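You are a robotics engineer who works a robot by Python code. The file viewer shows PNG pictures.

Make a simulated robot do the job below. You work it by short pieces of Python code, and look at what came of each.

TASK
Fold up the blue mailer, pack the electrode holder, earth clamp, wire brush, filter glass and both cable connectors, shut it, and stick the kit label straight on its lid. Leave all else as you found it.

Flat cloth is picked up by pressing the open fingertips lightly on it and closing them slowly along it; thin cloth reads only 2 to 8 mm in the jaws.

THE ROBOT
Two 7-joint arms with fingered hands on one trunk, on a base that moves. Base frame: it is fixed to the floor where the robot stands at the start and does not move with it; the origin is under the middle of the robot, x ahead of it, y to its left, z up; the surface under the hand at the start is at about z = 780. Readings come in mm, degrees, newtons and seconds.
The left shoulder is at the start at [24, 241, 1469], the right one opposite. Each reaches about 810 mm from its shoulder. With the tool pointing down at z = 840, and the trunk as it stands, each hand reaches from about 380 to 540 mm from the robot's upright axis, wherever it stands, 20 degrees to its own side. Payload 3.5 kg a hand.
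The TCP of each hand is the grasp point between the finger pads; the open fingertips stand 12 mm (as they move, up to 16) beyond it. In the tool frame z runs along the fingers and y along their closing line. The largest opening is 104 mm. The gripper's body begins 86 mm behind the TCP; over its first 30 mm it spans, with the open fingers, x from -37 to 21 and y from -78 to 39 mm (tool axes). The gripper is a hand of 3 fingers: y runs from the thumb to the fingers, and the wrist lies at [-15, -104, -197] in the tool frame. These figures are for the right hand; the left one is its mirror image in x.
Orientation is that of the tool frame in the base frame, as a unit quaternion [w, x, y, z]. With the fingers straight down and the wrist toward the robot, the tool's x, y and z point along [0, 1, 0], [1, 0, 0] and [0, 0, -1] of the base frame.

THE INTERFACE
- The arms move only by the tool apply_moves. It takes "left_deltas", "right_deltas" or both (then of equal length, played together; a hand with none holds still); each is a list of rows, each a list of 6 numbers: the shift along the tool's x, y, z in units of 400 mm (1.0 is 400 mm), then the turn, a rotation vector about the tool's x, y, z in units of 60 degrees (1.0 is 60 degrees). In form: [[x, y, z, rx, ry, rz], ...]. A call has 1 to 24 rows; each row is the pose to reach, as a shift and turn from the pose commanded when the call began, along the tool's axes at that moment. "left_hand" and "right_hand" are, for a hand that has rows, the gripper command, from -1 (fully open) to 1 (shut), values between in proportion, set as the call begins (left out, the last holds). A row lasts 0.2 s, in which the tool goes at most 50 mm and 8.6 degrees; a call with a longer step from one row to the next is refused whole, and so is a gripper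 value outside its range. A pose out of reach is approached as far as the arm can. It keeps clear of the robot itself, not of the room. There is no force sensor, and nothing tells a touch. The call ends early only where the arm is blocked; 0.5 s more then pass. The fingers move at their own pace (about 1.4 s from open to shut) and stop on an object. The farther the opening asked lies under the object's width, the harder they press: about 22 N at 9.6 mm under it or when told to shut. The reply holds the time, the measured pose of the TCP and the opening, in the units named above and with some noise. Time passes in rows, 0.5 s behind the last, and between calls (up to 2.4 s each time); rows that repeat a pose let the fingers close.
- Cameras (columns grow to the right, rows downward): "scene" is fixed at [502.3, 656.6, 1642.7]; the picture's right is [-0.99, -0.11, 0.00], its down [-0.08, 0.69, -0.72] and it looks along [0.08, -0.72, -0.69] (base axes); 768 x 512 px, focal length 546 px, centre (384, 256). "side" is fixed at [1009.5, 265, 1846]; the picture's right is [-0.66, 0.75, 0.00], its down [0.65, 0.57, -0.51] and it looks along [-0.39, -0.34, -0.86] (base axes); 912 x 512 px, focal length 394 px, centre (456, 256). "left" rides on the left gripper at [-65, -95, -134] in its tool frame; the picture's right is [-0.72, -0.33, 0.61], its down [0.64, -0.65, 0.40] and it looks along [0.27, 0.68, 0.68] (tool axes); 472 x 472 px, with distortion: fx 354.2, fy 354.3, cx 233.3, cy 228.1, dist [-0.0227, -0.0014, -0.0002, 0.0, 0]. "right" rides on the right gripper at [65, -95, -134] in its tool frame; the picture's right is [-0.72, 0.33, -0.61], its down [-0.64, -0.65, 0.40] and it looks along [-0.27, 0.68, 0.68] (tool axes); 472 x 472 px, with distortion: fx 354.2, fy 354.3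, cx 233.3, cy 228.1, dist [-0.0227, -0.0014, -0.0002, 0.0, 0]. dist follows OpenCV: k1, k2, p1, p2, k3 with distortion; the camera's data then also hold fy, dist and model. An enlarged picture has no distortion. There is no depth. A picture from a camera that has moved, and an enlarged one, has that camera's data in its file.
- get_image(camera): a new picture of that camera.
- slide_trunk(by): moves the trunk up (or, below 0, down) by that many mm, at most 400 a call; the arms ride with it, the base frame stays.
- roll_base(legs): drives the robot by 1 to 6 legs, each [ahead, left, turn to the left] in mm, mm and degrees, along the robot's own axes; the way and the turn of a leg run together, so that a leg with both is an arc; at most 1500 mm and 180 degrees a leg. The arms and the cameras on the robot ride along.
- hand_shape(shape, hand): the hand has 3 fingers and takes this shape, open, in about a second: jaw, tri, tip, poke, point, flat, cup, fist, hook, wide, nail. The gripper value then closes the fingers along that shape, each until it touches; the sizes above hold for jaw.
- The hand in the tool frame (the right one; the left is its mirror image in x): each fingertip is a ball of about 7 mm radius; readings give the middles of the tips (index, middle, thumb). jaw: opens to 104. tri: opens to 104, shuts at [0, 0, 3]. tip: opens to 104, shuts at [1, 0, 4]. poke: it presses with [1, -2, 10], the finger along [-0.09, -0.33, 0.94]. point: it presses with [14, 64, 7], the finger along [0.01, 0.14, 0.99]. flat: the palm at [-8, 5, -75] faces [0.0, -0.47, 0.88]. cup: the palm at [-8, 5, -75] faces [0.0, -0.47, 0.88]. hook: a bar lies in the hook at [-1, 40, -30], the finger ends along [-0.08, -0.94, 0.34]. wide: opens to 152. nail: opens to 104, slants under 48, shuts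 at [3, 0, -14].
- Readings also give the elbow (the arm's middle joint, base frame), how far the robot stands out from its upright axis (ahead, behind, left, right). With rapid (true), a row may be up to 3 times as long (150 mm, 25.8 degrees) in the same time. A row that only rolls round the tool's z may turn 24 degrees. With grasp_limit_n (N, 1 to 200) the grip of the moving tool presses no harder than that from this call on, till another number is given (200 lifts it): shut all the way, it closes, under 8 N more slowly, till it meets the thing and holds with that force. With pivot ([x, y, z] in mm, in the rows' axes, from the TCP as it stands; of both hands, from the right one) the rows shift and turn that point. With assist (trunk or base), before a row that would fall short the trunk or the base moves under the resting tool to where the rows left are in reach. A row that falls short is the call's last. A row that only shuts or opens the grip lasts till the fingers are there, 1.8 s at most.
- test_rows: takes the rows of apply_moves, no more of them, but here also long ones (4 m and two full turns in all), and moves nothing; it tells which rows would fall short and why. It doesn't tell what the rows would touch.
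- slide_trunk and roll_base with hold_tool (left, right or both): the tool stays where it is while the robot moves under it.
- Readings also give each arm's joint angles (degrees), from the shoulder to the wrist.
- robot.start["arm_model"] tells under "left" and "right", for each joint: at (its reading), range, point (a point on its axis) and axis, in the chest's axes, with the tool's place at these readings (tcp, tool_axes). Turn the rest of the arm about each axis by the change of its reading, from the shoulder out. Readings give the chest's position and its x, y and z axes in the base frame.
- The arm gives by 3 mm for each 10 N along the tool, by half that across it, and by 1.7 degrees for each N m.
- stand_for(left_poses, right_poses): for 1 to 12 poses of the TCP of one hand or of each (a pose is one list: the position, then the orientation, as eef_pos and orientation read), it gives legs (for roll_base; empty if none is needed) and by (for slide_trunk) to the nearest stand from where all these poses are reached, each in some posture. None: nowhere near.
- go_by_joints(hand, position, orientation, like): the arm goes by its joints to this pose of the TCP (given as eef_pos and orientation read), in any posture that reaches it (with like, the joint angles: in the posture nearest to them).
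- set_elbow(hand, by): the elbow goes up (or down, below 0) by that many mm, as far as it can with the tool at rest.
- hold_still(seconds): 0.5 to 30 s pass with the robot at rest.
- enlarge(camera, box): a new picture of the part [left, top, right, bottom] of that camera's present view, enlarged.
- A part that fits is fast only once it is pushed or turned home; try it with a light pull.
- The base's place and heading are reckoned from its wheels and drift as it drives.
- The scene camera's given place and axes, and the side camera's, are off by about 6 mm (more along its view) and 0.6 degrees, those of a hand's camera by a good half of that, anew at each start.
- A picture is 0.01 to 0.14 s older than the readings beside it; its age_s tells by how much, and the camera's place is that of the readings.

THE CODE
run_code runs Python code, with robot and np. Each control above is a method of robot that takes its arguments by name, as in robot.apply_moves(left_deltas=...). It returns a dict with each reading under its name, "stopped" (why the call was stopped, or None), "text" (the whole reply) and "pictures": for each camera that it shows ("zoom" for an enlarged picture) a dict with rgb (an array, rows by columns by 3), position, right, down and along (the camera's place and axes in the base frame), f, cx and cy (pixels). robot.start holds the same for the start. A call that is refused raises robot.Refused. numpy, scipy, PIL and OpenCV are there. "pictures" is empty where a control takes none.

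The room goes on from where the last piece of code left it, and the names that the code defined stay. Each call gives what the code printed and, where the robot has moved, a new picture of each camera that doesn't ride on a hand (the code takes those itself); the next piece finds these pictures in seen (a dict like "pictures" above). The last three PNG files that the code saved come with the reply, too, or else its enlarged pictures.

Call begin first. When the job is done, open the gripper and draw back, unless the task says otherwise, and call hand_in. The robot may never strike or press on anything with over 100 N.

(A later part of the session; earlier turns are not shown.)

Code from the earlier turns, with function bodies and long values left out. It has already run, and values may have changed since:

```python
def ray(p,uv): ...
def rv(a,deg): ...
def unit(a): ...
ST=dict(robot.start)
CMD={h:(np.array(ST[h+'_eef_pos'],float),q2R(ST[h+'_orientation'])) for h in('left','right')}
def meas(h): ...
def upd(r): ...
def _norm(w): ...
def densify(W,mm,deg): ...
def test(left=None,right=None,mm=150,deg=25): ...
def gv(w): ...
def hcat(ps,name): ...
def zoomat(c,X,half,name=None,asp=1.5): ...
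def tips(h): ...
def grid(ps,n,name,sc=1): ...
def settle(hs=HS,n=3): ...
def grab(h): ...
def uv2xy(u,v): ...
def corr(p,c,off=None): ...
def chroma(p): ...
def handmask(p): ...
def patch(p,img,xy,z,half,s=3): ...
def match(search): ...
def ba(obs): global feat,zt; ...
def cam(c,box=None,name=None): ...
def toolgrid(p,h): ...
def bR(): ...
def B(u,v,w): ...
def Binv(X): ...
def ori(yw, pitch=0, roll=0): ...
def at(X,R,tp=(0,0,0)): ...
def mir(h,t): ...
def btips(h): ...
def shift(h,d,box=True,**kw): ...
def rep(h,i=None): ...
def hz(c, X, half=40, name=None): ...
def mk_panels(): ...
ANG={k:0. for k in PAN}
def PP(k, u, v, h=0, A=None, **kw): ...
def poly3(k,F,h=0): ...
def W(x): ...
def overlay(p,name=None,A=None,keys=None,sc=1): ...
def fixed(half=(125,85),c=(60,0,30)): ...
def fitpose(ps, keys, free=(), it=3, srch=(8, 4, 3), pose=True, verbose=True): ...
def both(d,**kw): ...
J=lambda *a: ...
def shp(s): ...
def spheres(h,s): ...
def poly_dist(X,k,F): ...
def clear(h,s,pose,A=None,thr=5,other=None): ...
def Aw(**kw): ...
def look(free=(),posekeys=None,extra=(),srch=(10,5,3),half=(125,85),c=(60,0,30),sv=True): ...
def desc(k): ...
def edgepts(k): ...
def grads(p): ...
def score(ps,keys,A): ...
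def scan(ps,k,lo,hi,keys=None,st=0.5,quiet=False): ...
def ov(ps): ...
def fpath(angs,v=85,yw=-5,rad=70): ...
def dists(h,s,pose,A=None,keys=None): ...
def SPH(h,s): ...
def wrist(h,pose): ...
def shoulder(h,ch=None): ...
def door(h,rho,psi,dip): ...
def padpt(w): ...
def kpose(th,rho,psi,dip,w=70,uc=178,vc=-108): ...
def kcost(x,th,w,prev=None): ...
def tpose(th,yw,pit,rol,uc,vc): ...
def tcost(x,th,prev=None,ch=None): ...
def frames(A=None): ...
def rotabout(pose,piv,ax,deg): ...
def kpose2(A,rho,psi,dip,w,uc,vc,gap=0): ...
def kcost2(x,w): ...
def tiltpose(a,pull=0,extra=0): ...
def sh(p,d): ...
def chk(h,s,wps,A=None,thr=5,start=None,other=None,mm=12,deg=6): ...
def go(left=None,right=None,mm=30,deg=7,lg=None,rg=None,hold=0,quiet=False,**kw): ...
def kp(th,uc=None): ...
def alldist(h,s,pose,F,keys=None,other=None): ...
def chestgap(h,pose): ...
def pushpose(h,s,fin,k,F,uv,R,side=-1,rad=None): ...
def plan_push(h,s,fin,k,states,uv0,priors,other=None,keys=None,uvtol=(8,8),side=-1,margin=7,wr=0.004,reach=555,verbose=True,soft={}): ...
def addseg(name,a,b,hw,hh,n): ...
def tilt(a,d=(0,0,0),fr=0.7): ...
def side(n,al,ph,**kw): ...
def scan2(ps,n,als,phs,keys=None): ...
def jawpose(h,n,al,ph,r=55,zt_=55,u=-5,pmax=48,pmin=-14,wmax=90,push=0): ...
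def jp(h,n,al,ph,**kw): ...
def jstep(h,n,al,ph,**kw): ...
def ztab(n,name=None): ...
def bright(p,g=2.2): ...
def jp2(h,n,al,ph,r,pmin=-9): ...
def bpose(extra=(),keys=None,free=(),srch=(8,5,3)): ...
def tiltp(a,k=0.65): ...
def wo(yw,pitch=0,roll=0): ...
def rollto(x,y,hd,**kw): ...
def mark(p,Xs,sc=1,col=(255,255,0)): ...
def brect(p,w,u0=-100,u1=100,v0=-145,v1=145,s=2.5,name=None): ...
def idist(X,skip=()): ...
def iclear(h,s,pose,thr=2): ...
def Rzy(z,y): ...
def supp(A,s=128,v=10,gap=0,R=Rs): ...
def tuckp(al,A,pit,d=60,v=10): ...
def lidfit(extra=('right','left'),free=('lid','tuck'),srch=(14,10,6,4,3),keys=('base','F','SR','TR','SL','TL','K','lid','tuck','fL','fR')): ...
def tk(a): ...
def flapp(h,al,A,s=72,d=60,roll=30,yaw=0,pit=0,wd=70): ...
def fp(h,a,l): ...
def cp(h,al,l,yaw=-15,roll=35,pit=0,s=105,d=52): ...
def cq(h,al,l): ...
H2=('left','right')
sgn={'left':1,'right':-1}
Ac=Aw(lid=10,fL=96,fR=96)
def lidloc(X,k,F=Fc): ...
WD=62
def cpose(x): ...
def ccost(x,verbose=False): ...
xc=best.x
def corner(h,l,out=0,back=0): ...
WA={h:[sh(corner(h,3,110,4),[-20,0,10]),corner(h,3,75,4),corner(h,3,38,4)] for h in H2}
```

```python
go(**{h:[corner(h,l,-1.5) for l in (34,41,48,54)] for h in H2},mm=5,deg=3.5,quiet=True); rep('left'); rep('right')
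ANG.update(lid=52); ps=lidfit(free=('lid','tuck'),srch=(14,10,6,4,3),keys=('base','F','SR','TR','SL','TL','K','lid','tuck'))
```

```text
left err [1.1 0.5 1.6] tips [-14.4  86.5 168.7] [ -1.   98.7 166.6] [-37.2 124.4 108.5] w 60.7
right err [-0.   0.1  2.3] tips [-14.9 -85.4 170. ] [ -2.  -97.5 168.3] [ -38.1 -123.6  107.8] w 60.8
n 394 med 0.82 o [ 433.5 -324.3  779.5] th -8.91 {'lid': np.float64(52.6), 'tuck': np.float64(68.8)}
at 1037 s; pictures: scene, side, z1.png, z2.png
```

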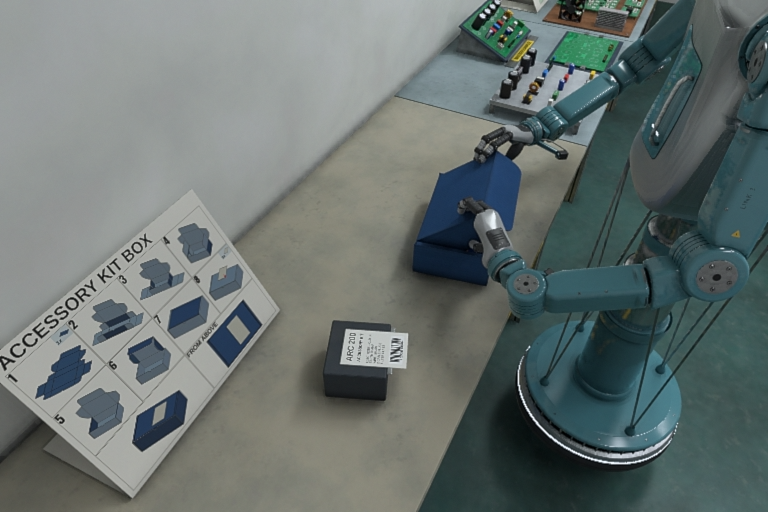

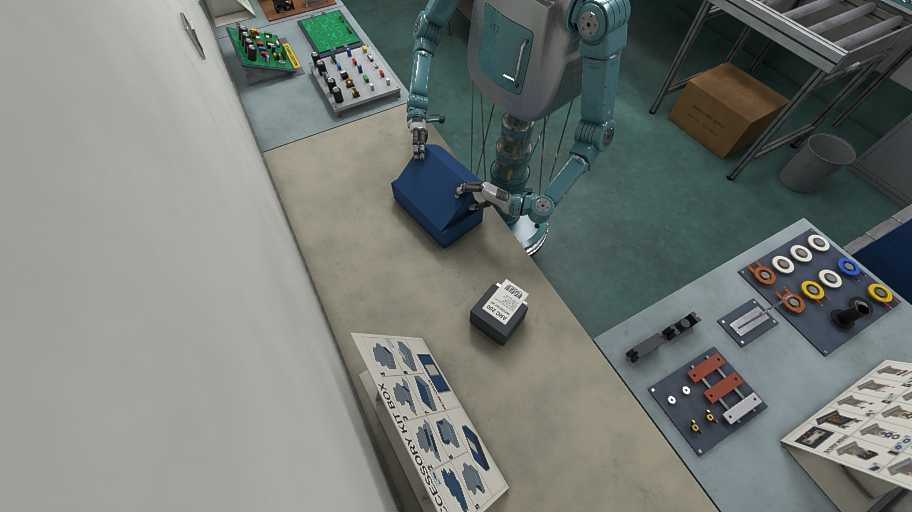

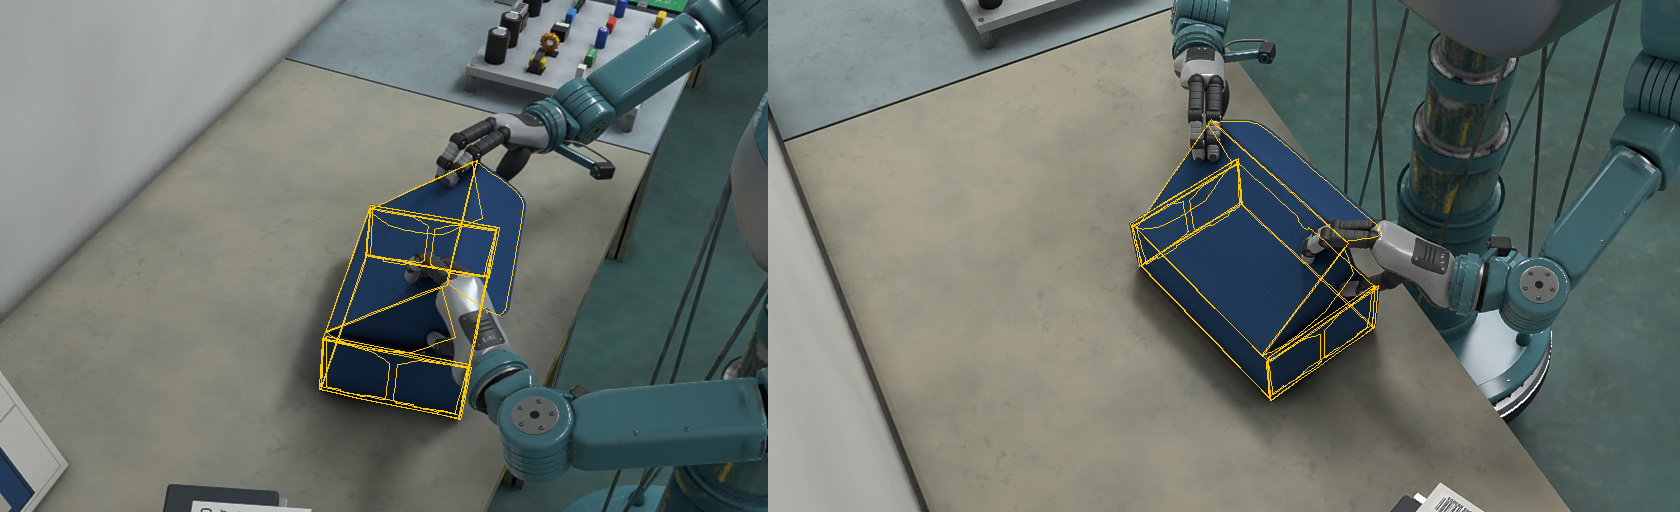

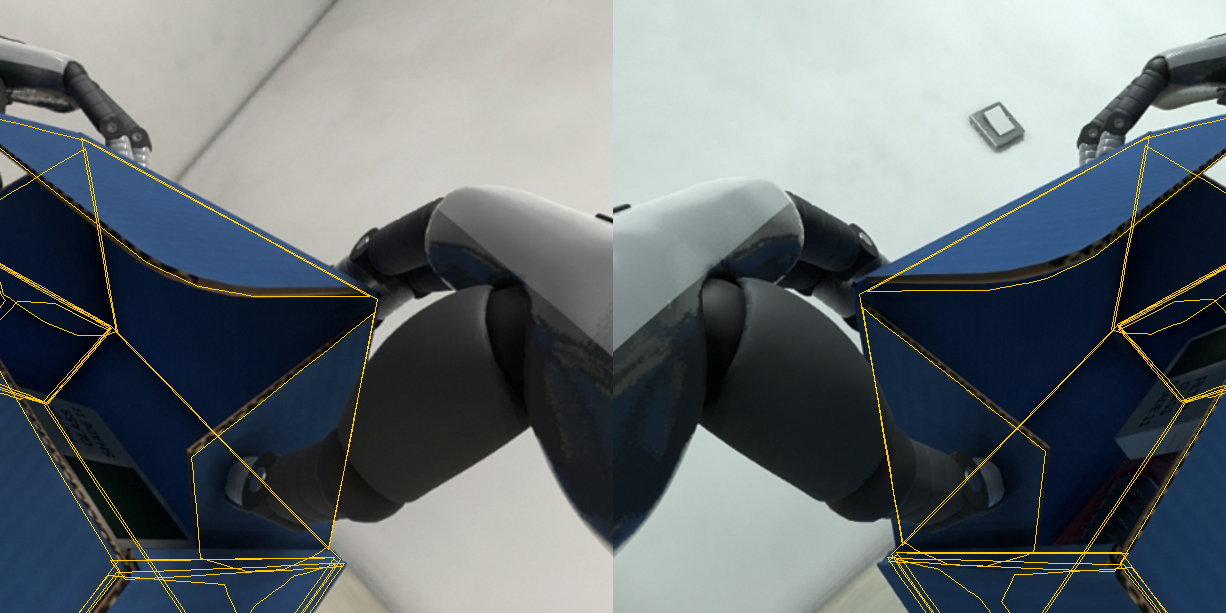

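```python
ANG.update(fL=92,fR=92)
def tjaw(l,th,v=30,s=105,d=56,gap=0):
    A=Aw(lid=l,tuck=th)
    Pf=PP('lid',163.7+s,v,-8.5-gap,A=A); Pt=PP('tuck',322.4+d,v,-9.3-gap,A=A)
    dd=Pf-Pt; L=np.hypot(dd[0],dd[2]); pit=np.degrees(np.arctan2(dd[2],dd[0])); w=L-15
    S=shp(round(w)); tp=(S['i'][2]+S['m'][2])/2; tp=np.array([tp[0],L/2,3.5])
    return at(W(Pf),ori(0,pit),tp),w,pit
TS=[(53,69),(53,80),(54,92),(56,102),(58,108),(62,108),(66,108)]
for l,t in TS:
    p,w,pit=tjaw(l,t); print(l,t,round(w),round(pit),wrist('right',p).round(0),'tip',PP('tuck',398,30,-1.5,lid=l,tuck=t).round(1),clear('right',round(w),p,Aw(lid=l,tuck=t),7))
p0,w0,_=tjaw(53,69,gap=6)
wr=[corner('right',54,20,1),corner('right',54,60,8),sh(corner('right',54,80,10),[0,0,60]),sh(p0,[-10,-120,90]),sh(p0,[-5,0,45]),p0]
print(w0); chk('right',WD,wr[:3],thr=6); chk('right',96,wr[3:],thr=8,start=wr[2],other=('left',WD,CMD['left']))
test(right=wr+[tjaw(*s)[0] for s in TS])
```

```text
53 69 85 -3 [ 301. -286. 1143.] tip [-107.3   30.   143.8] {'i3-lid': -0.4, 'm3-lid': -0.7, 't3-tuck': 0.6}
53 80 80 2 [ 284. -283. 1128.] tip [-98.9  30.  132. ] {'i3-lid': -0.5, 'm3-lid': -0.8, 't3-tuck': 0.5}
54 92 74 10 [ 263. -280. 1106.] tip [-88.1  30.  118.1] {'i3-lid': -0.4, 'm3-lid': -0.6, 't3-tuck': 0.5}
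56 102 68 17 [ 244. -277. 1080.] tip [-77.7  30.  105.7] {'i3-lid': -0.3, 'm3-lid': -0.6, 't3-tuck': 0.5}
58 108 64 22 [ 231. -275. 1060.] tip [-70.9  30.   97.5] {'i3-lid': -0.3, 'm3-lid': -0.6, 't3-tuck': 0.4}
62 108 64 26 [ 218. -273. 1039.] tip [-71.5  30.   86.7] {'i3-lid': -0.3, 'm3-lid': -0.6, 't3-tuck': 0.4}
66 108 64 30 [ 206. -271. 1017.] tip [-71.3  30.   75.9] {'t3-F': 6.7, 'i3-lid': -0.3, 'm3-lid': -0.6, 't3-tuck': 0.4}
92.28747819569716
n 12 reach 477 {'i1-lid': (5.2, 0), 'i2-lid': (2.6, 0), 'i3-lid': (-2.3, 0), 'm3-lid': (5.7, 0), 't3-fR': (5.4, 0), 'i2-fR': (4.9, 1), 'i3-fR': (1.3, 2)}
n 28 reach 497 {'i3-lid': (6.0, 27), 'm3-lid': (5.8, 27), 't3-tuck': (7.0, 27)}
every row is in reach
right fingertips at the last pose, as now bent (base frame): [[431.0, -285.0, 914.0], [427.0, -301.0, 913.0], [365.0, -280.0, 877.0]]
at 1037 s; pictures: scene, side
```

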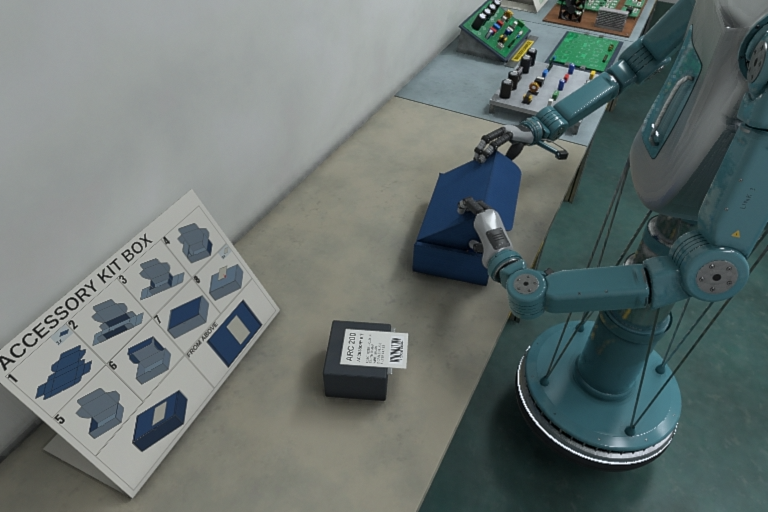

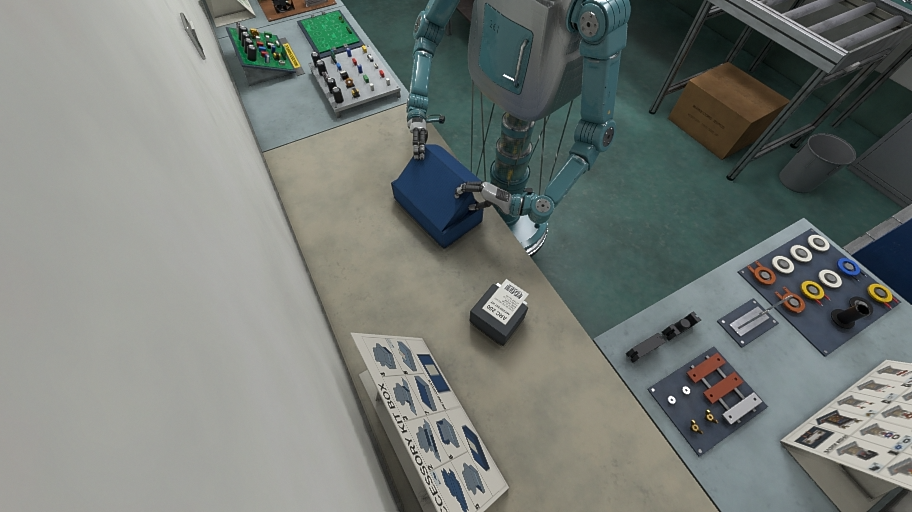

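```python
go(**{h:corner(h,54,11) for h in H2},mm=3,quiet=True); rep('left'); rep('right')
wr=[corner('right',54,14,8),corner('right',54,60,12),sh(corner('right',54,80,12),[0,0,60]),sh(p0,[-10,-120,90]),sh(p0,[-5,0,45]),p0]
go(right=wr[:2],mm=10,quiet=True); go(right=wr[2],quiet=True); go(right=wr[3:5],rg=gv(96),quiet=True)
ps=lidfit(free=('lid','tuck'),srch=(8,5,3),keys=('base','F','SR','TR','SL','TL','K','lid','tuck'))
```

```text
left err [1.  0.5 1.2] tips [-13.9  99.  169. ] [ -1.1 109.6 168.4] [-37.5 136.7 108.1] w 63.2
right err [ 0.6 -0.   0.2] tips [-14.2 -98.  167.9] [  -1.  -109.   166.3] [ -38.6 -136.9  106.2] w 62.4
n 346 med 0.56 o [ 433.8 -323.8  779.5] th -8.61 {'lid': np.float64(52.2), 'tuck': np.float64(67.5)}
at 1045 s; pictures: scene, side, z1.png, z2.png
```

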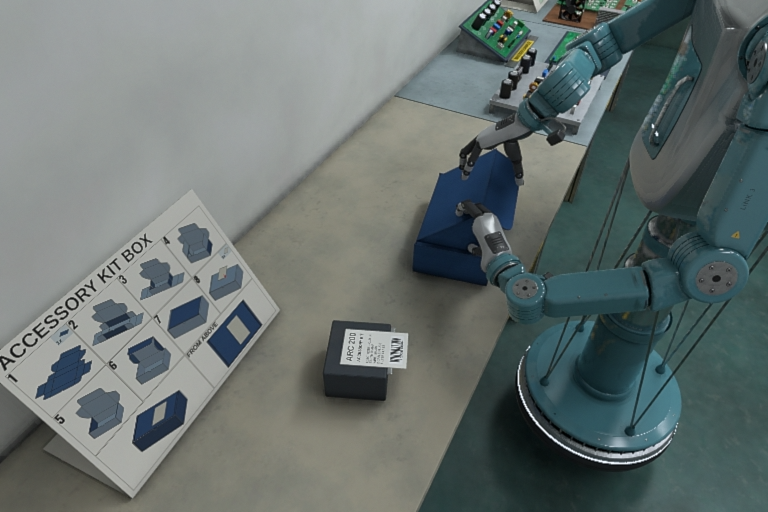

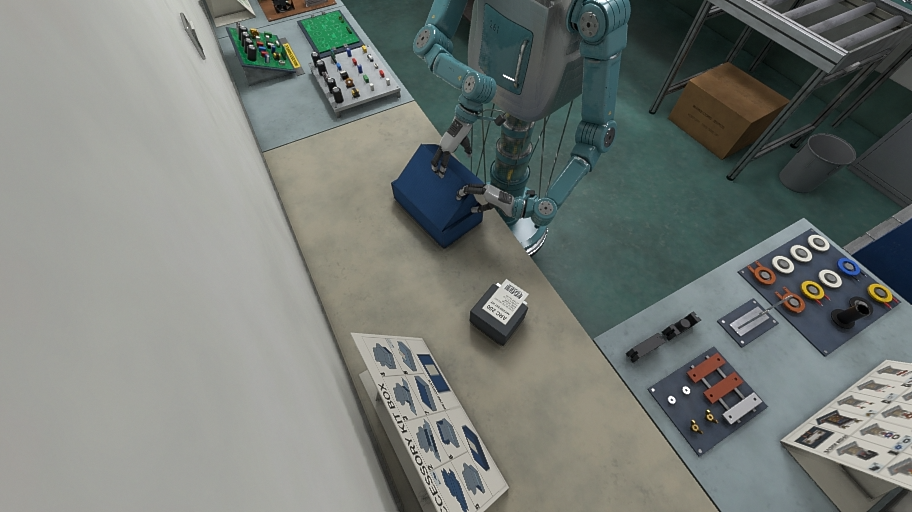

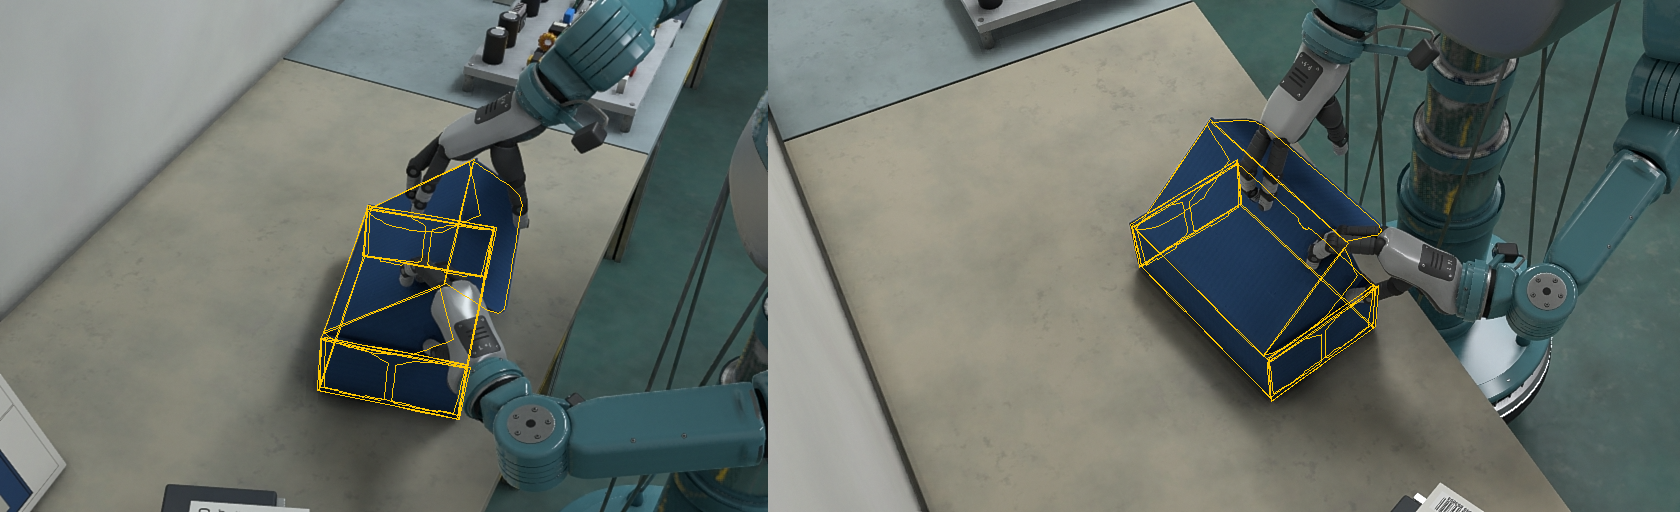

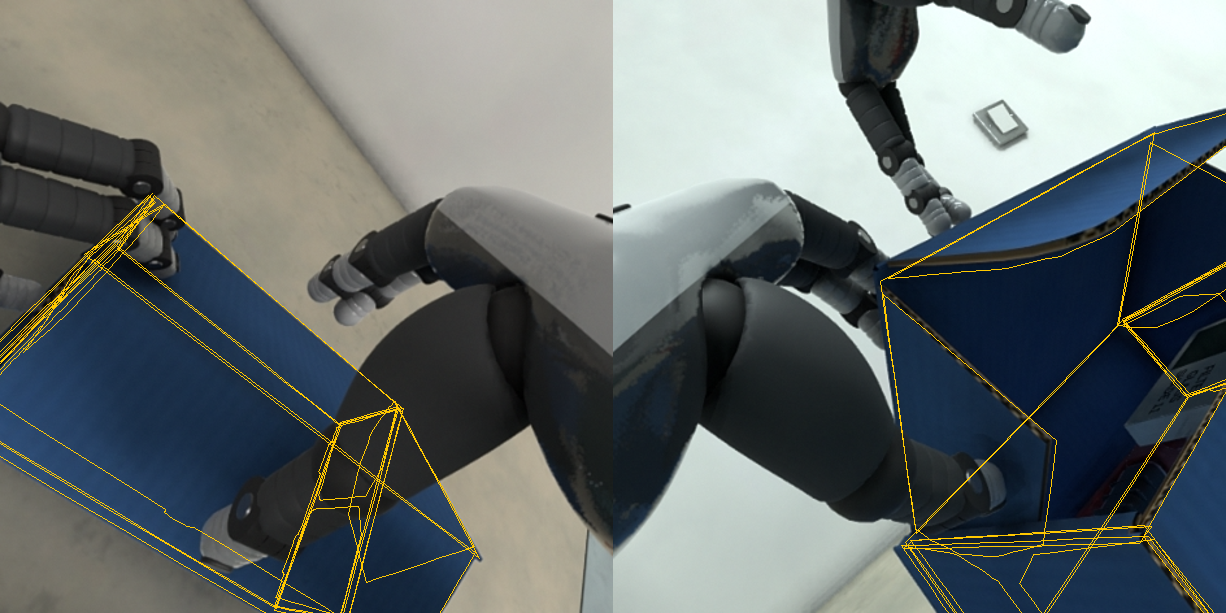

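```python
p0,w0,_=tjaw(52,68,gap=7)
go(right=p0,mm=10,quiet=True); rep('right')
go(left=[corner('left',54,14,10),corner('left',54,75,16)],mm=10,quiet=True)
ps=lidfit(free=('lid','tuck'),srch=(8,5,3),keys=('base','F','SR','TR','SL','TL','K','lid','tuck'))
```

```text
right err [1.9 1.3 1.2] tips [ 14.1  40.1 161.7] [ 14.2  22.8 162.6] [-95.9  34.  172.4] w 94.5
n 329 med 0.49 o [ 434.9 -323.5  779.5] th -8.45 {'lid': np.float64(48.1), 'tuck': np.float64(66.0)}
at 1049 s; pictures: scene, side, z1.png, z2.png
```

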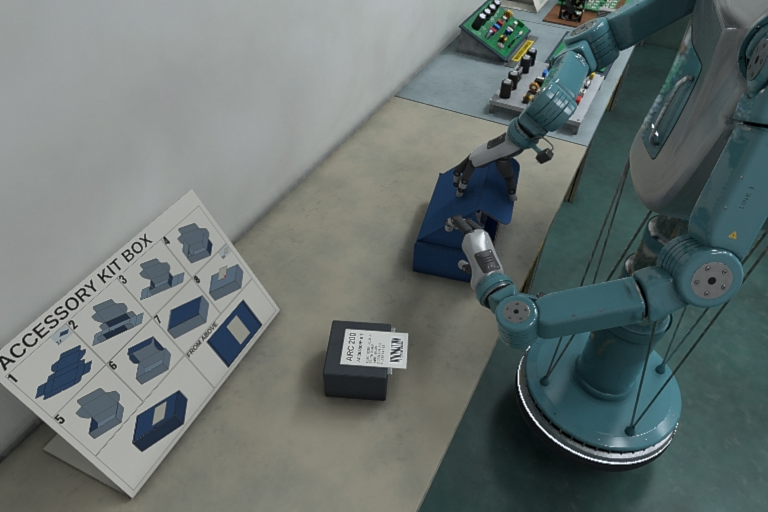

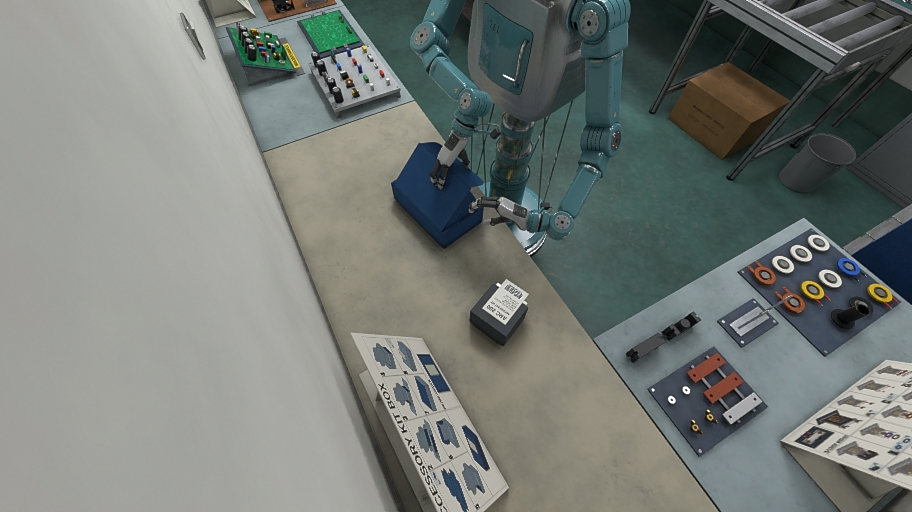

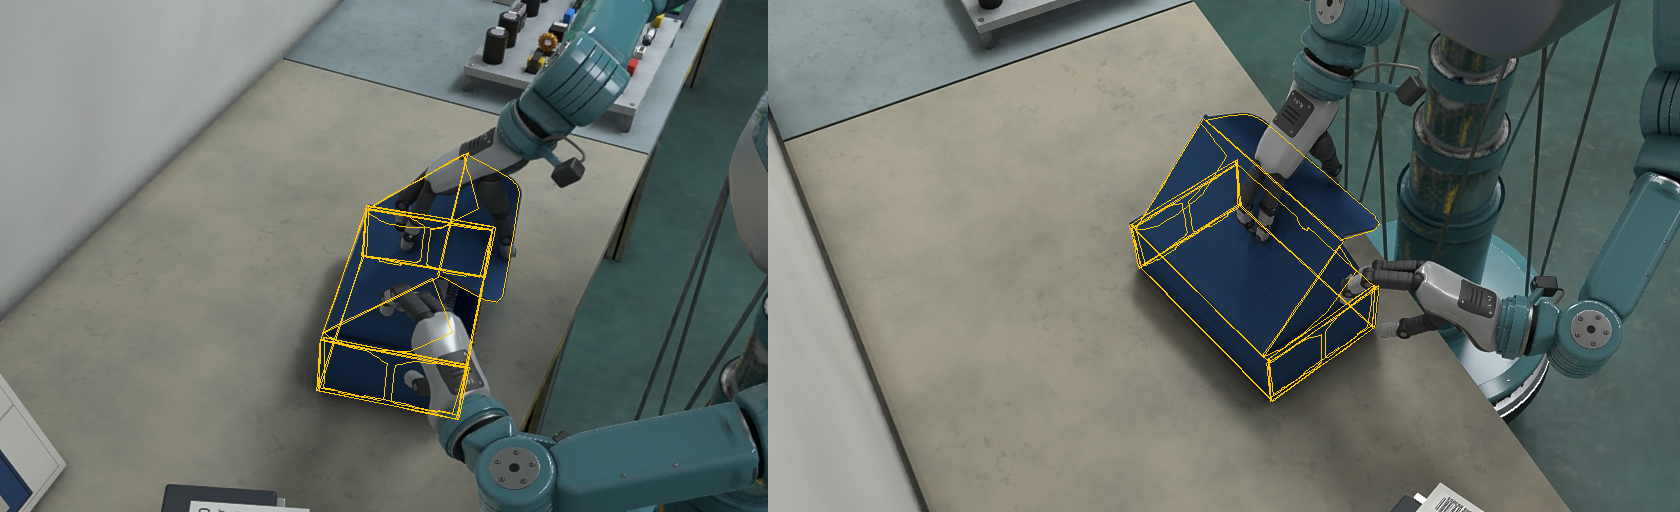

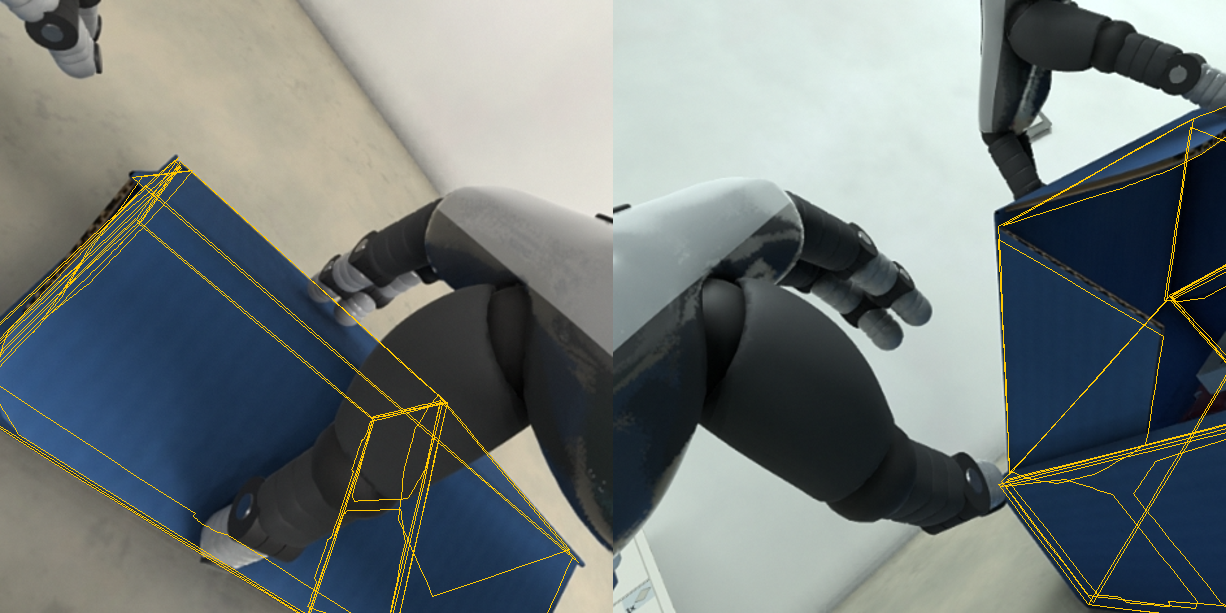

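```python
def aim(h,campos,target,R0,px=(370,220)):
    p=cam(h); T=meas(h); o,d=ray(p,px); dl=T[1].T@d; ol=T[1].T@(o-T[0])
    want=unit(np.asarray(target)-campos); cur=R0@dl; ax=np.cross(cur,want); ang=np.degrees(np.arctan2(np.linalg.norm(ax),cur@want))
    R=rv(unit(ax),ang)@R0; return (campos-R@ol,R),ang
pv,ang=aim('left',B(-100,330,135),B(-80,118,95),CMD['left'][1]); print(Binv(pv[0]),ang,Binv(wrist('left',pv)))
chk('left',WD,[pv],thr=25); test(left=[pv])
go(left=pv,quiet=True)
for l,t in [(50,68),(53,72),(53,82),(54,92)]:
    p,w,pit=tjaw(l,t); go(right=p,rg=gv(w),mm=5,deg=4,hold=1,quiet=True); print(l,t,round(w),end=' '); rep('right')
ANG.update(lid=54,tuck=91); ps=lidfit(free=('lid','tuck'),srch=(8,5,3),keys=('base','F','SR','TR','SL','TL','K','lid','tuck'))
```

```text
[-17.9 177.  103.7] 32.16455515648029 [-26.3 393.2 158.6]
n 6 reach 608 {'i3-fL': (19.6, 5), 'm2-lid': (23.1, 5), 'm3-lid': (23.1, 5), 'm2-fL': (20.1, 5), 'm3-fL': (20.1, 5)}
left hand would fall short: row 2 (row 2: the arm is stretched; short by 14.0 mm and 8.0 degrees; the last pose is in reach with the trunk moved by -100.0 mm; with assist the robot looks for a place from which the rows are in reach)
left fingertips at the last pose, as now bent (base frame): [[440.0, -174.0, 910.0], [457.0, -175.0, 908.0], [442.0, -122.0, 853.0]]
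left p [ 444.7 -143.   897.2] err [0. 0. 0.] rot err 0.0 w 64.0 q [  38.   28.  -10.   14.  116.  -98. -123.]
Traceback (most recent call last):
  File "code169", line 7, in <module>
    go(left=pv,quiet=True)
    ~~^^^^^^^^^^^^^^^^^^^^
  File "code48", line 18, in go
    sync(tuple(D)); show(tuple(D)); raise RuntimeError('move ended early: %s %s'%(r['stopped'],short))
                                    ^^^^^^^^^^^^^^^^^^^^^^^^^^^^^^^^^^^^^^^^^^^^^^^^^^^^^^^^^^^^^^^^^^
RuntimeError: move ended early: None [('left hand out of reach, approached as far as the arm can', 'row 4 (row 4: the arm is stretched; short by 5.0 mm and 3.0 degrees)')]
at 1050 s; pictures: scene, side
```

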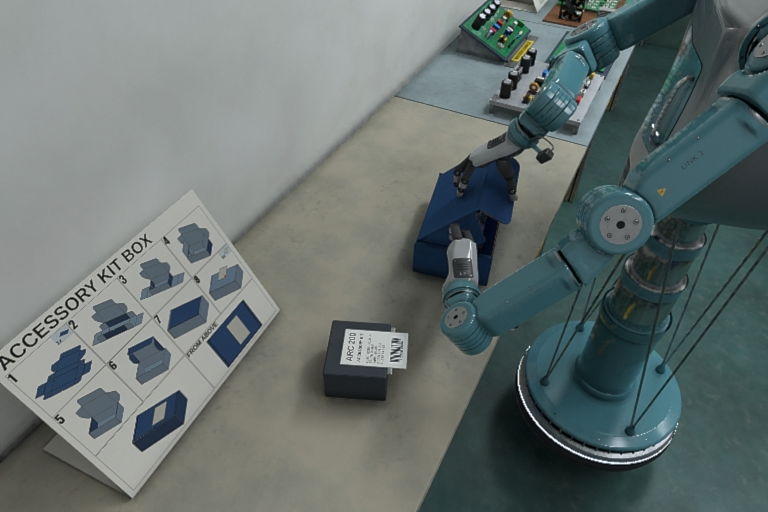

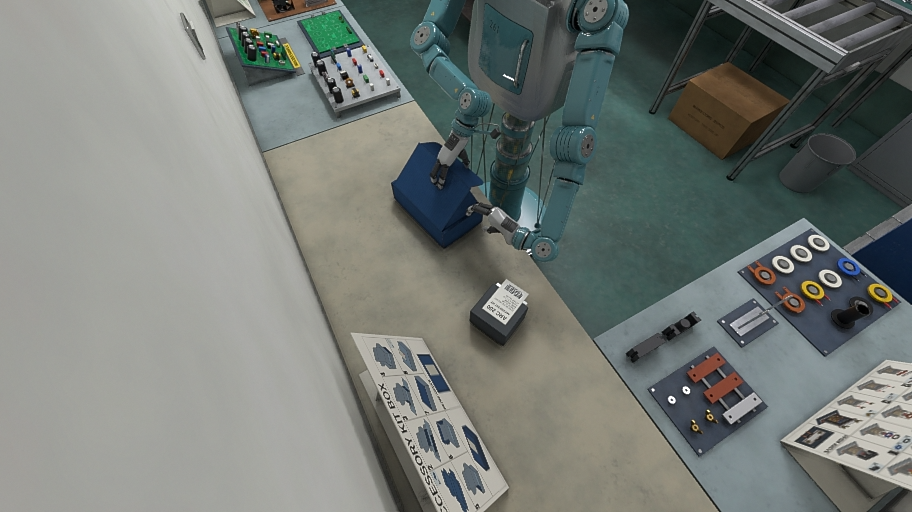

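```python
go(left=sh(CMD['left'],[-25,5,20]),quiet=True)
for l,t in [(50,68),(53,72),(53,82),(54,92)]:
    p,w,pit=tjaw(l,t); go(right=p,rg=gv(w),mm=5,deg=4,hold=1,quiet=True); print(l,t,round(w),end=' '); rep('right')
ANG.update(lid=54,tuck=91); ps=lidfit(free=('lid','tuck'),srch=(8,5,3),keys=('base','F','SR','TR','SL','TL','K','lid','tuck'))
```

```text
50 68 86 right err [2.2 0.7 1. ] tips [ 13.4  39.1 158.5] [ 14.6  22.2 158.5] [-86.7  34.3 171.4] w 92.9
53 72 84 right err [-0.  -0.2  0.5] tips [  3.6  37.6 155. ] [  6.4  21.  155.1] [-91.   33.2 159.4] w 83.5
53 82 79 right err [0.6 0.4 1.7] tips [  2.6  38.  155. ] [  4.5  21.4 156. ] [-85.8  33.3 151.7] w 73.6
54 92 74 right err [-0.1  1.1  2.7] tips [  3.5  38.9 154.7] [  5.4  22.3 155.9] [-84.8  33.9 142.1] w 73.3
n 383 med 0.66 o [ 434.8 -323.3  779.5] th -8.59 {'lid': np.float64(53.6), 'tuck': np.float64(93.4)}
at 1055 s; pictures: scene, side, z1.png, z2.png
```

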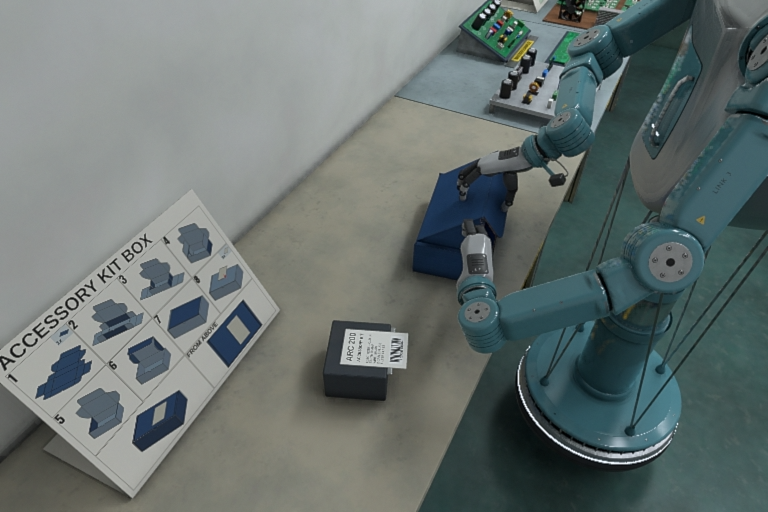

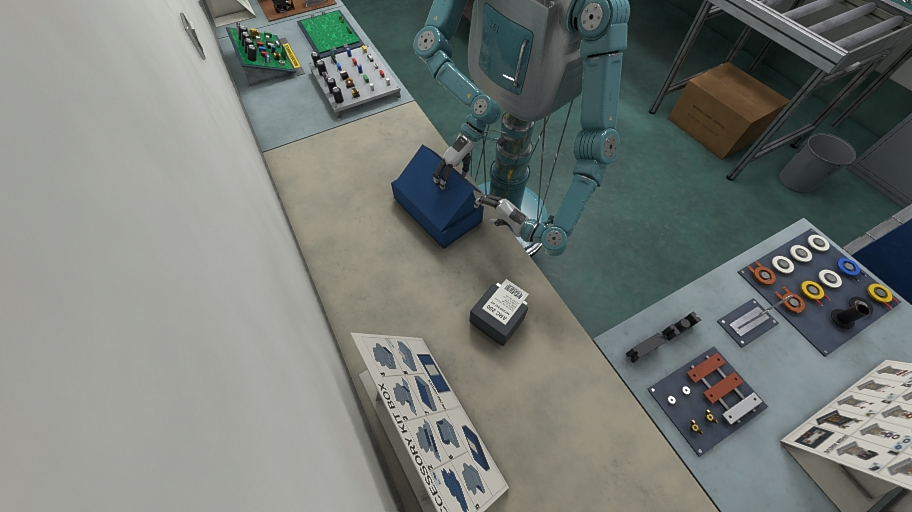

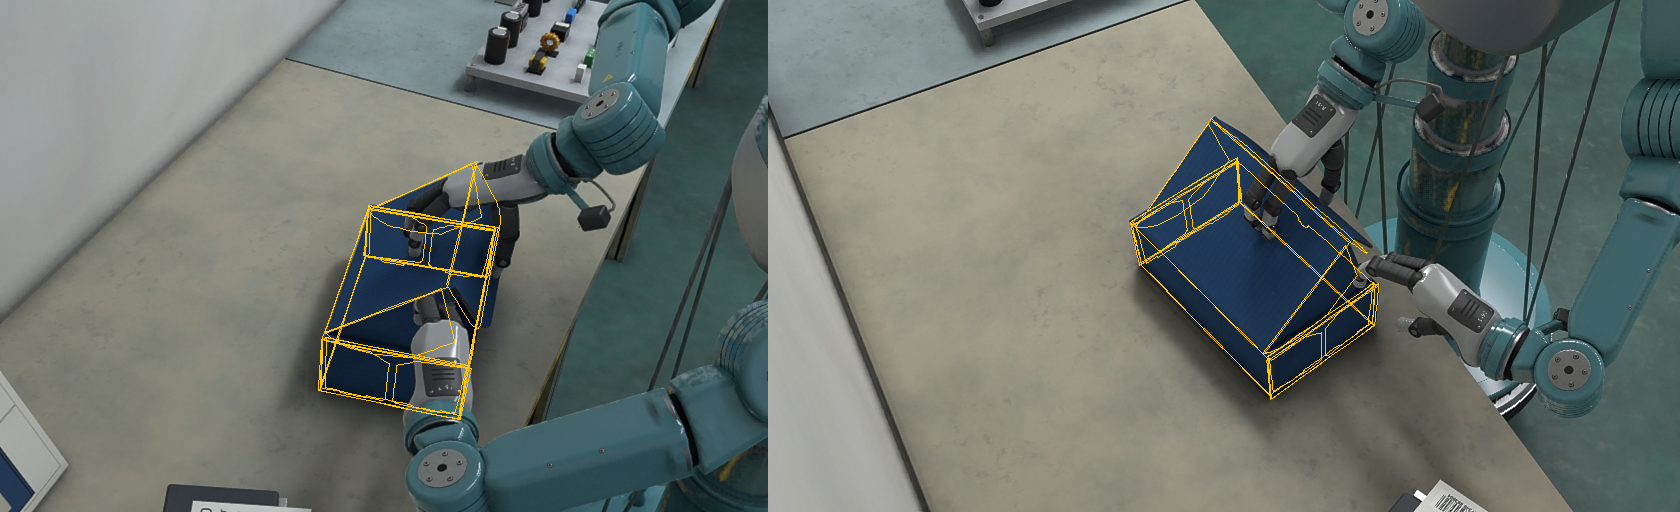

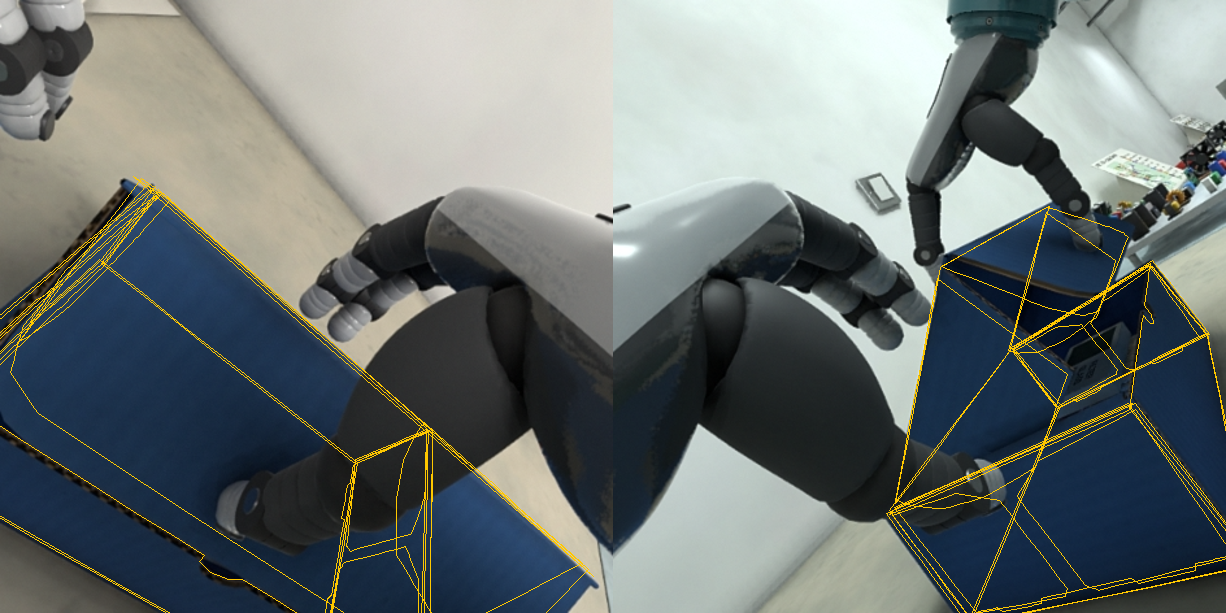

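```python
def tview(ts,half=90,name='z1.png',l=None):
    z=hz('left',B(-70,118,120),half); z=dict(z,rgb=bright(z,1.7))
    hcat([overlay(z,A=Aw(tuck=t,lid=l or ANG['lid']),keys=['tuck','lid','F'],sc=1.2) for t in ts],name); return z
z=tview((80,85,90))
print(PP('tuck',322.4+56,30,-9.3,lid=54,tuck=92), ST['right_fingertips'])
```

```text
[-83.2  30.  138.7] [[5.4, 43.3, 4.6], [-11.2, 45.4, 3.8], [0.2, -45.9, 2.9]]
at 1055 s; pictures: z1.png
```

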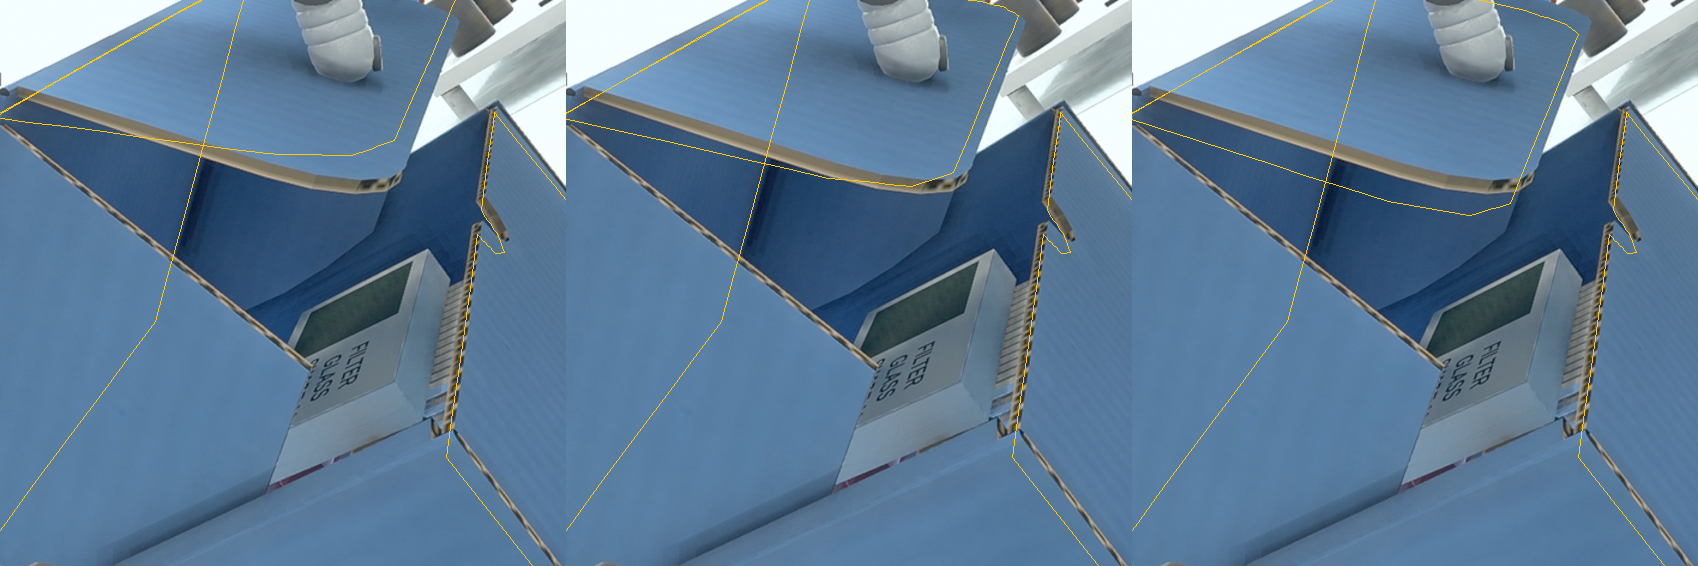

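```python
for l,t in [(56,102),(58,108),(60,110)]:
    p,w,pit=tjaw(l,t); go(right=sh(p,[0,0,-1.5]),rg=gv(w),mm=5,deg=4,hold=1,quiet=True); print(l,t,round(w),end=' '); rep('right')
ANG.update(lid=60,tuck=108); ps=lidfit(free=('lid',),srch=(8,5,3),keys=('base','F','SR','TR','SL','TL','K','lid'))
z=tview((102,108),half=80,name='z3.png')
```

```text
56 102 68 right err [-1.3  1.6  3.5] tips [ -3.4  40.1 151. ] [  0.4  23.2 151.5] [-76.6  33.9 129.9] w 66.5
58 108 64 right err [0.5 0.8 1.5] tips [  0.7  39.9 147.1] [  0.1  22.1 147.1] [-75.3  32.7 118.4] w 65.2
60 110 63 right err [-0.8 -0.2  1.9] tips [ -3.6  38.2 144.4] [ -3.4  21.5 144.1] [-75.   31.9 113. ] w 62.0
n 298 med 0.59 o [ 435.6 -323.9  779.5] th -8.55 {'lid': np.float64(61.2)}
at 1058 s; pictures: scene, side, z1.png, z2.png, z3.png
```

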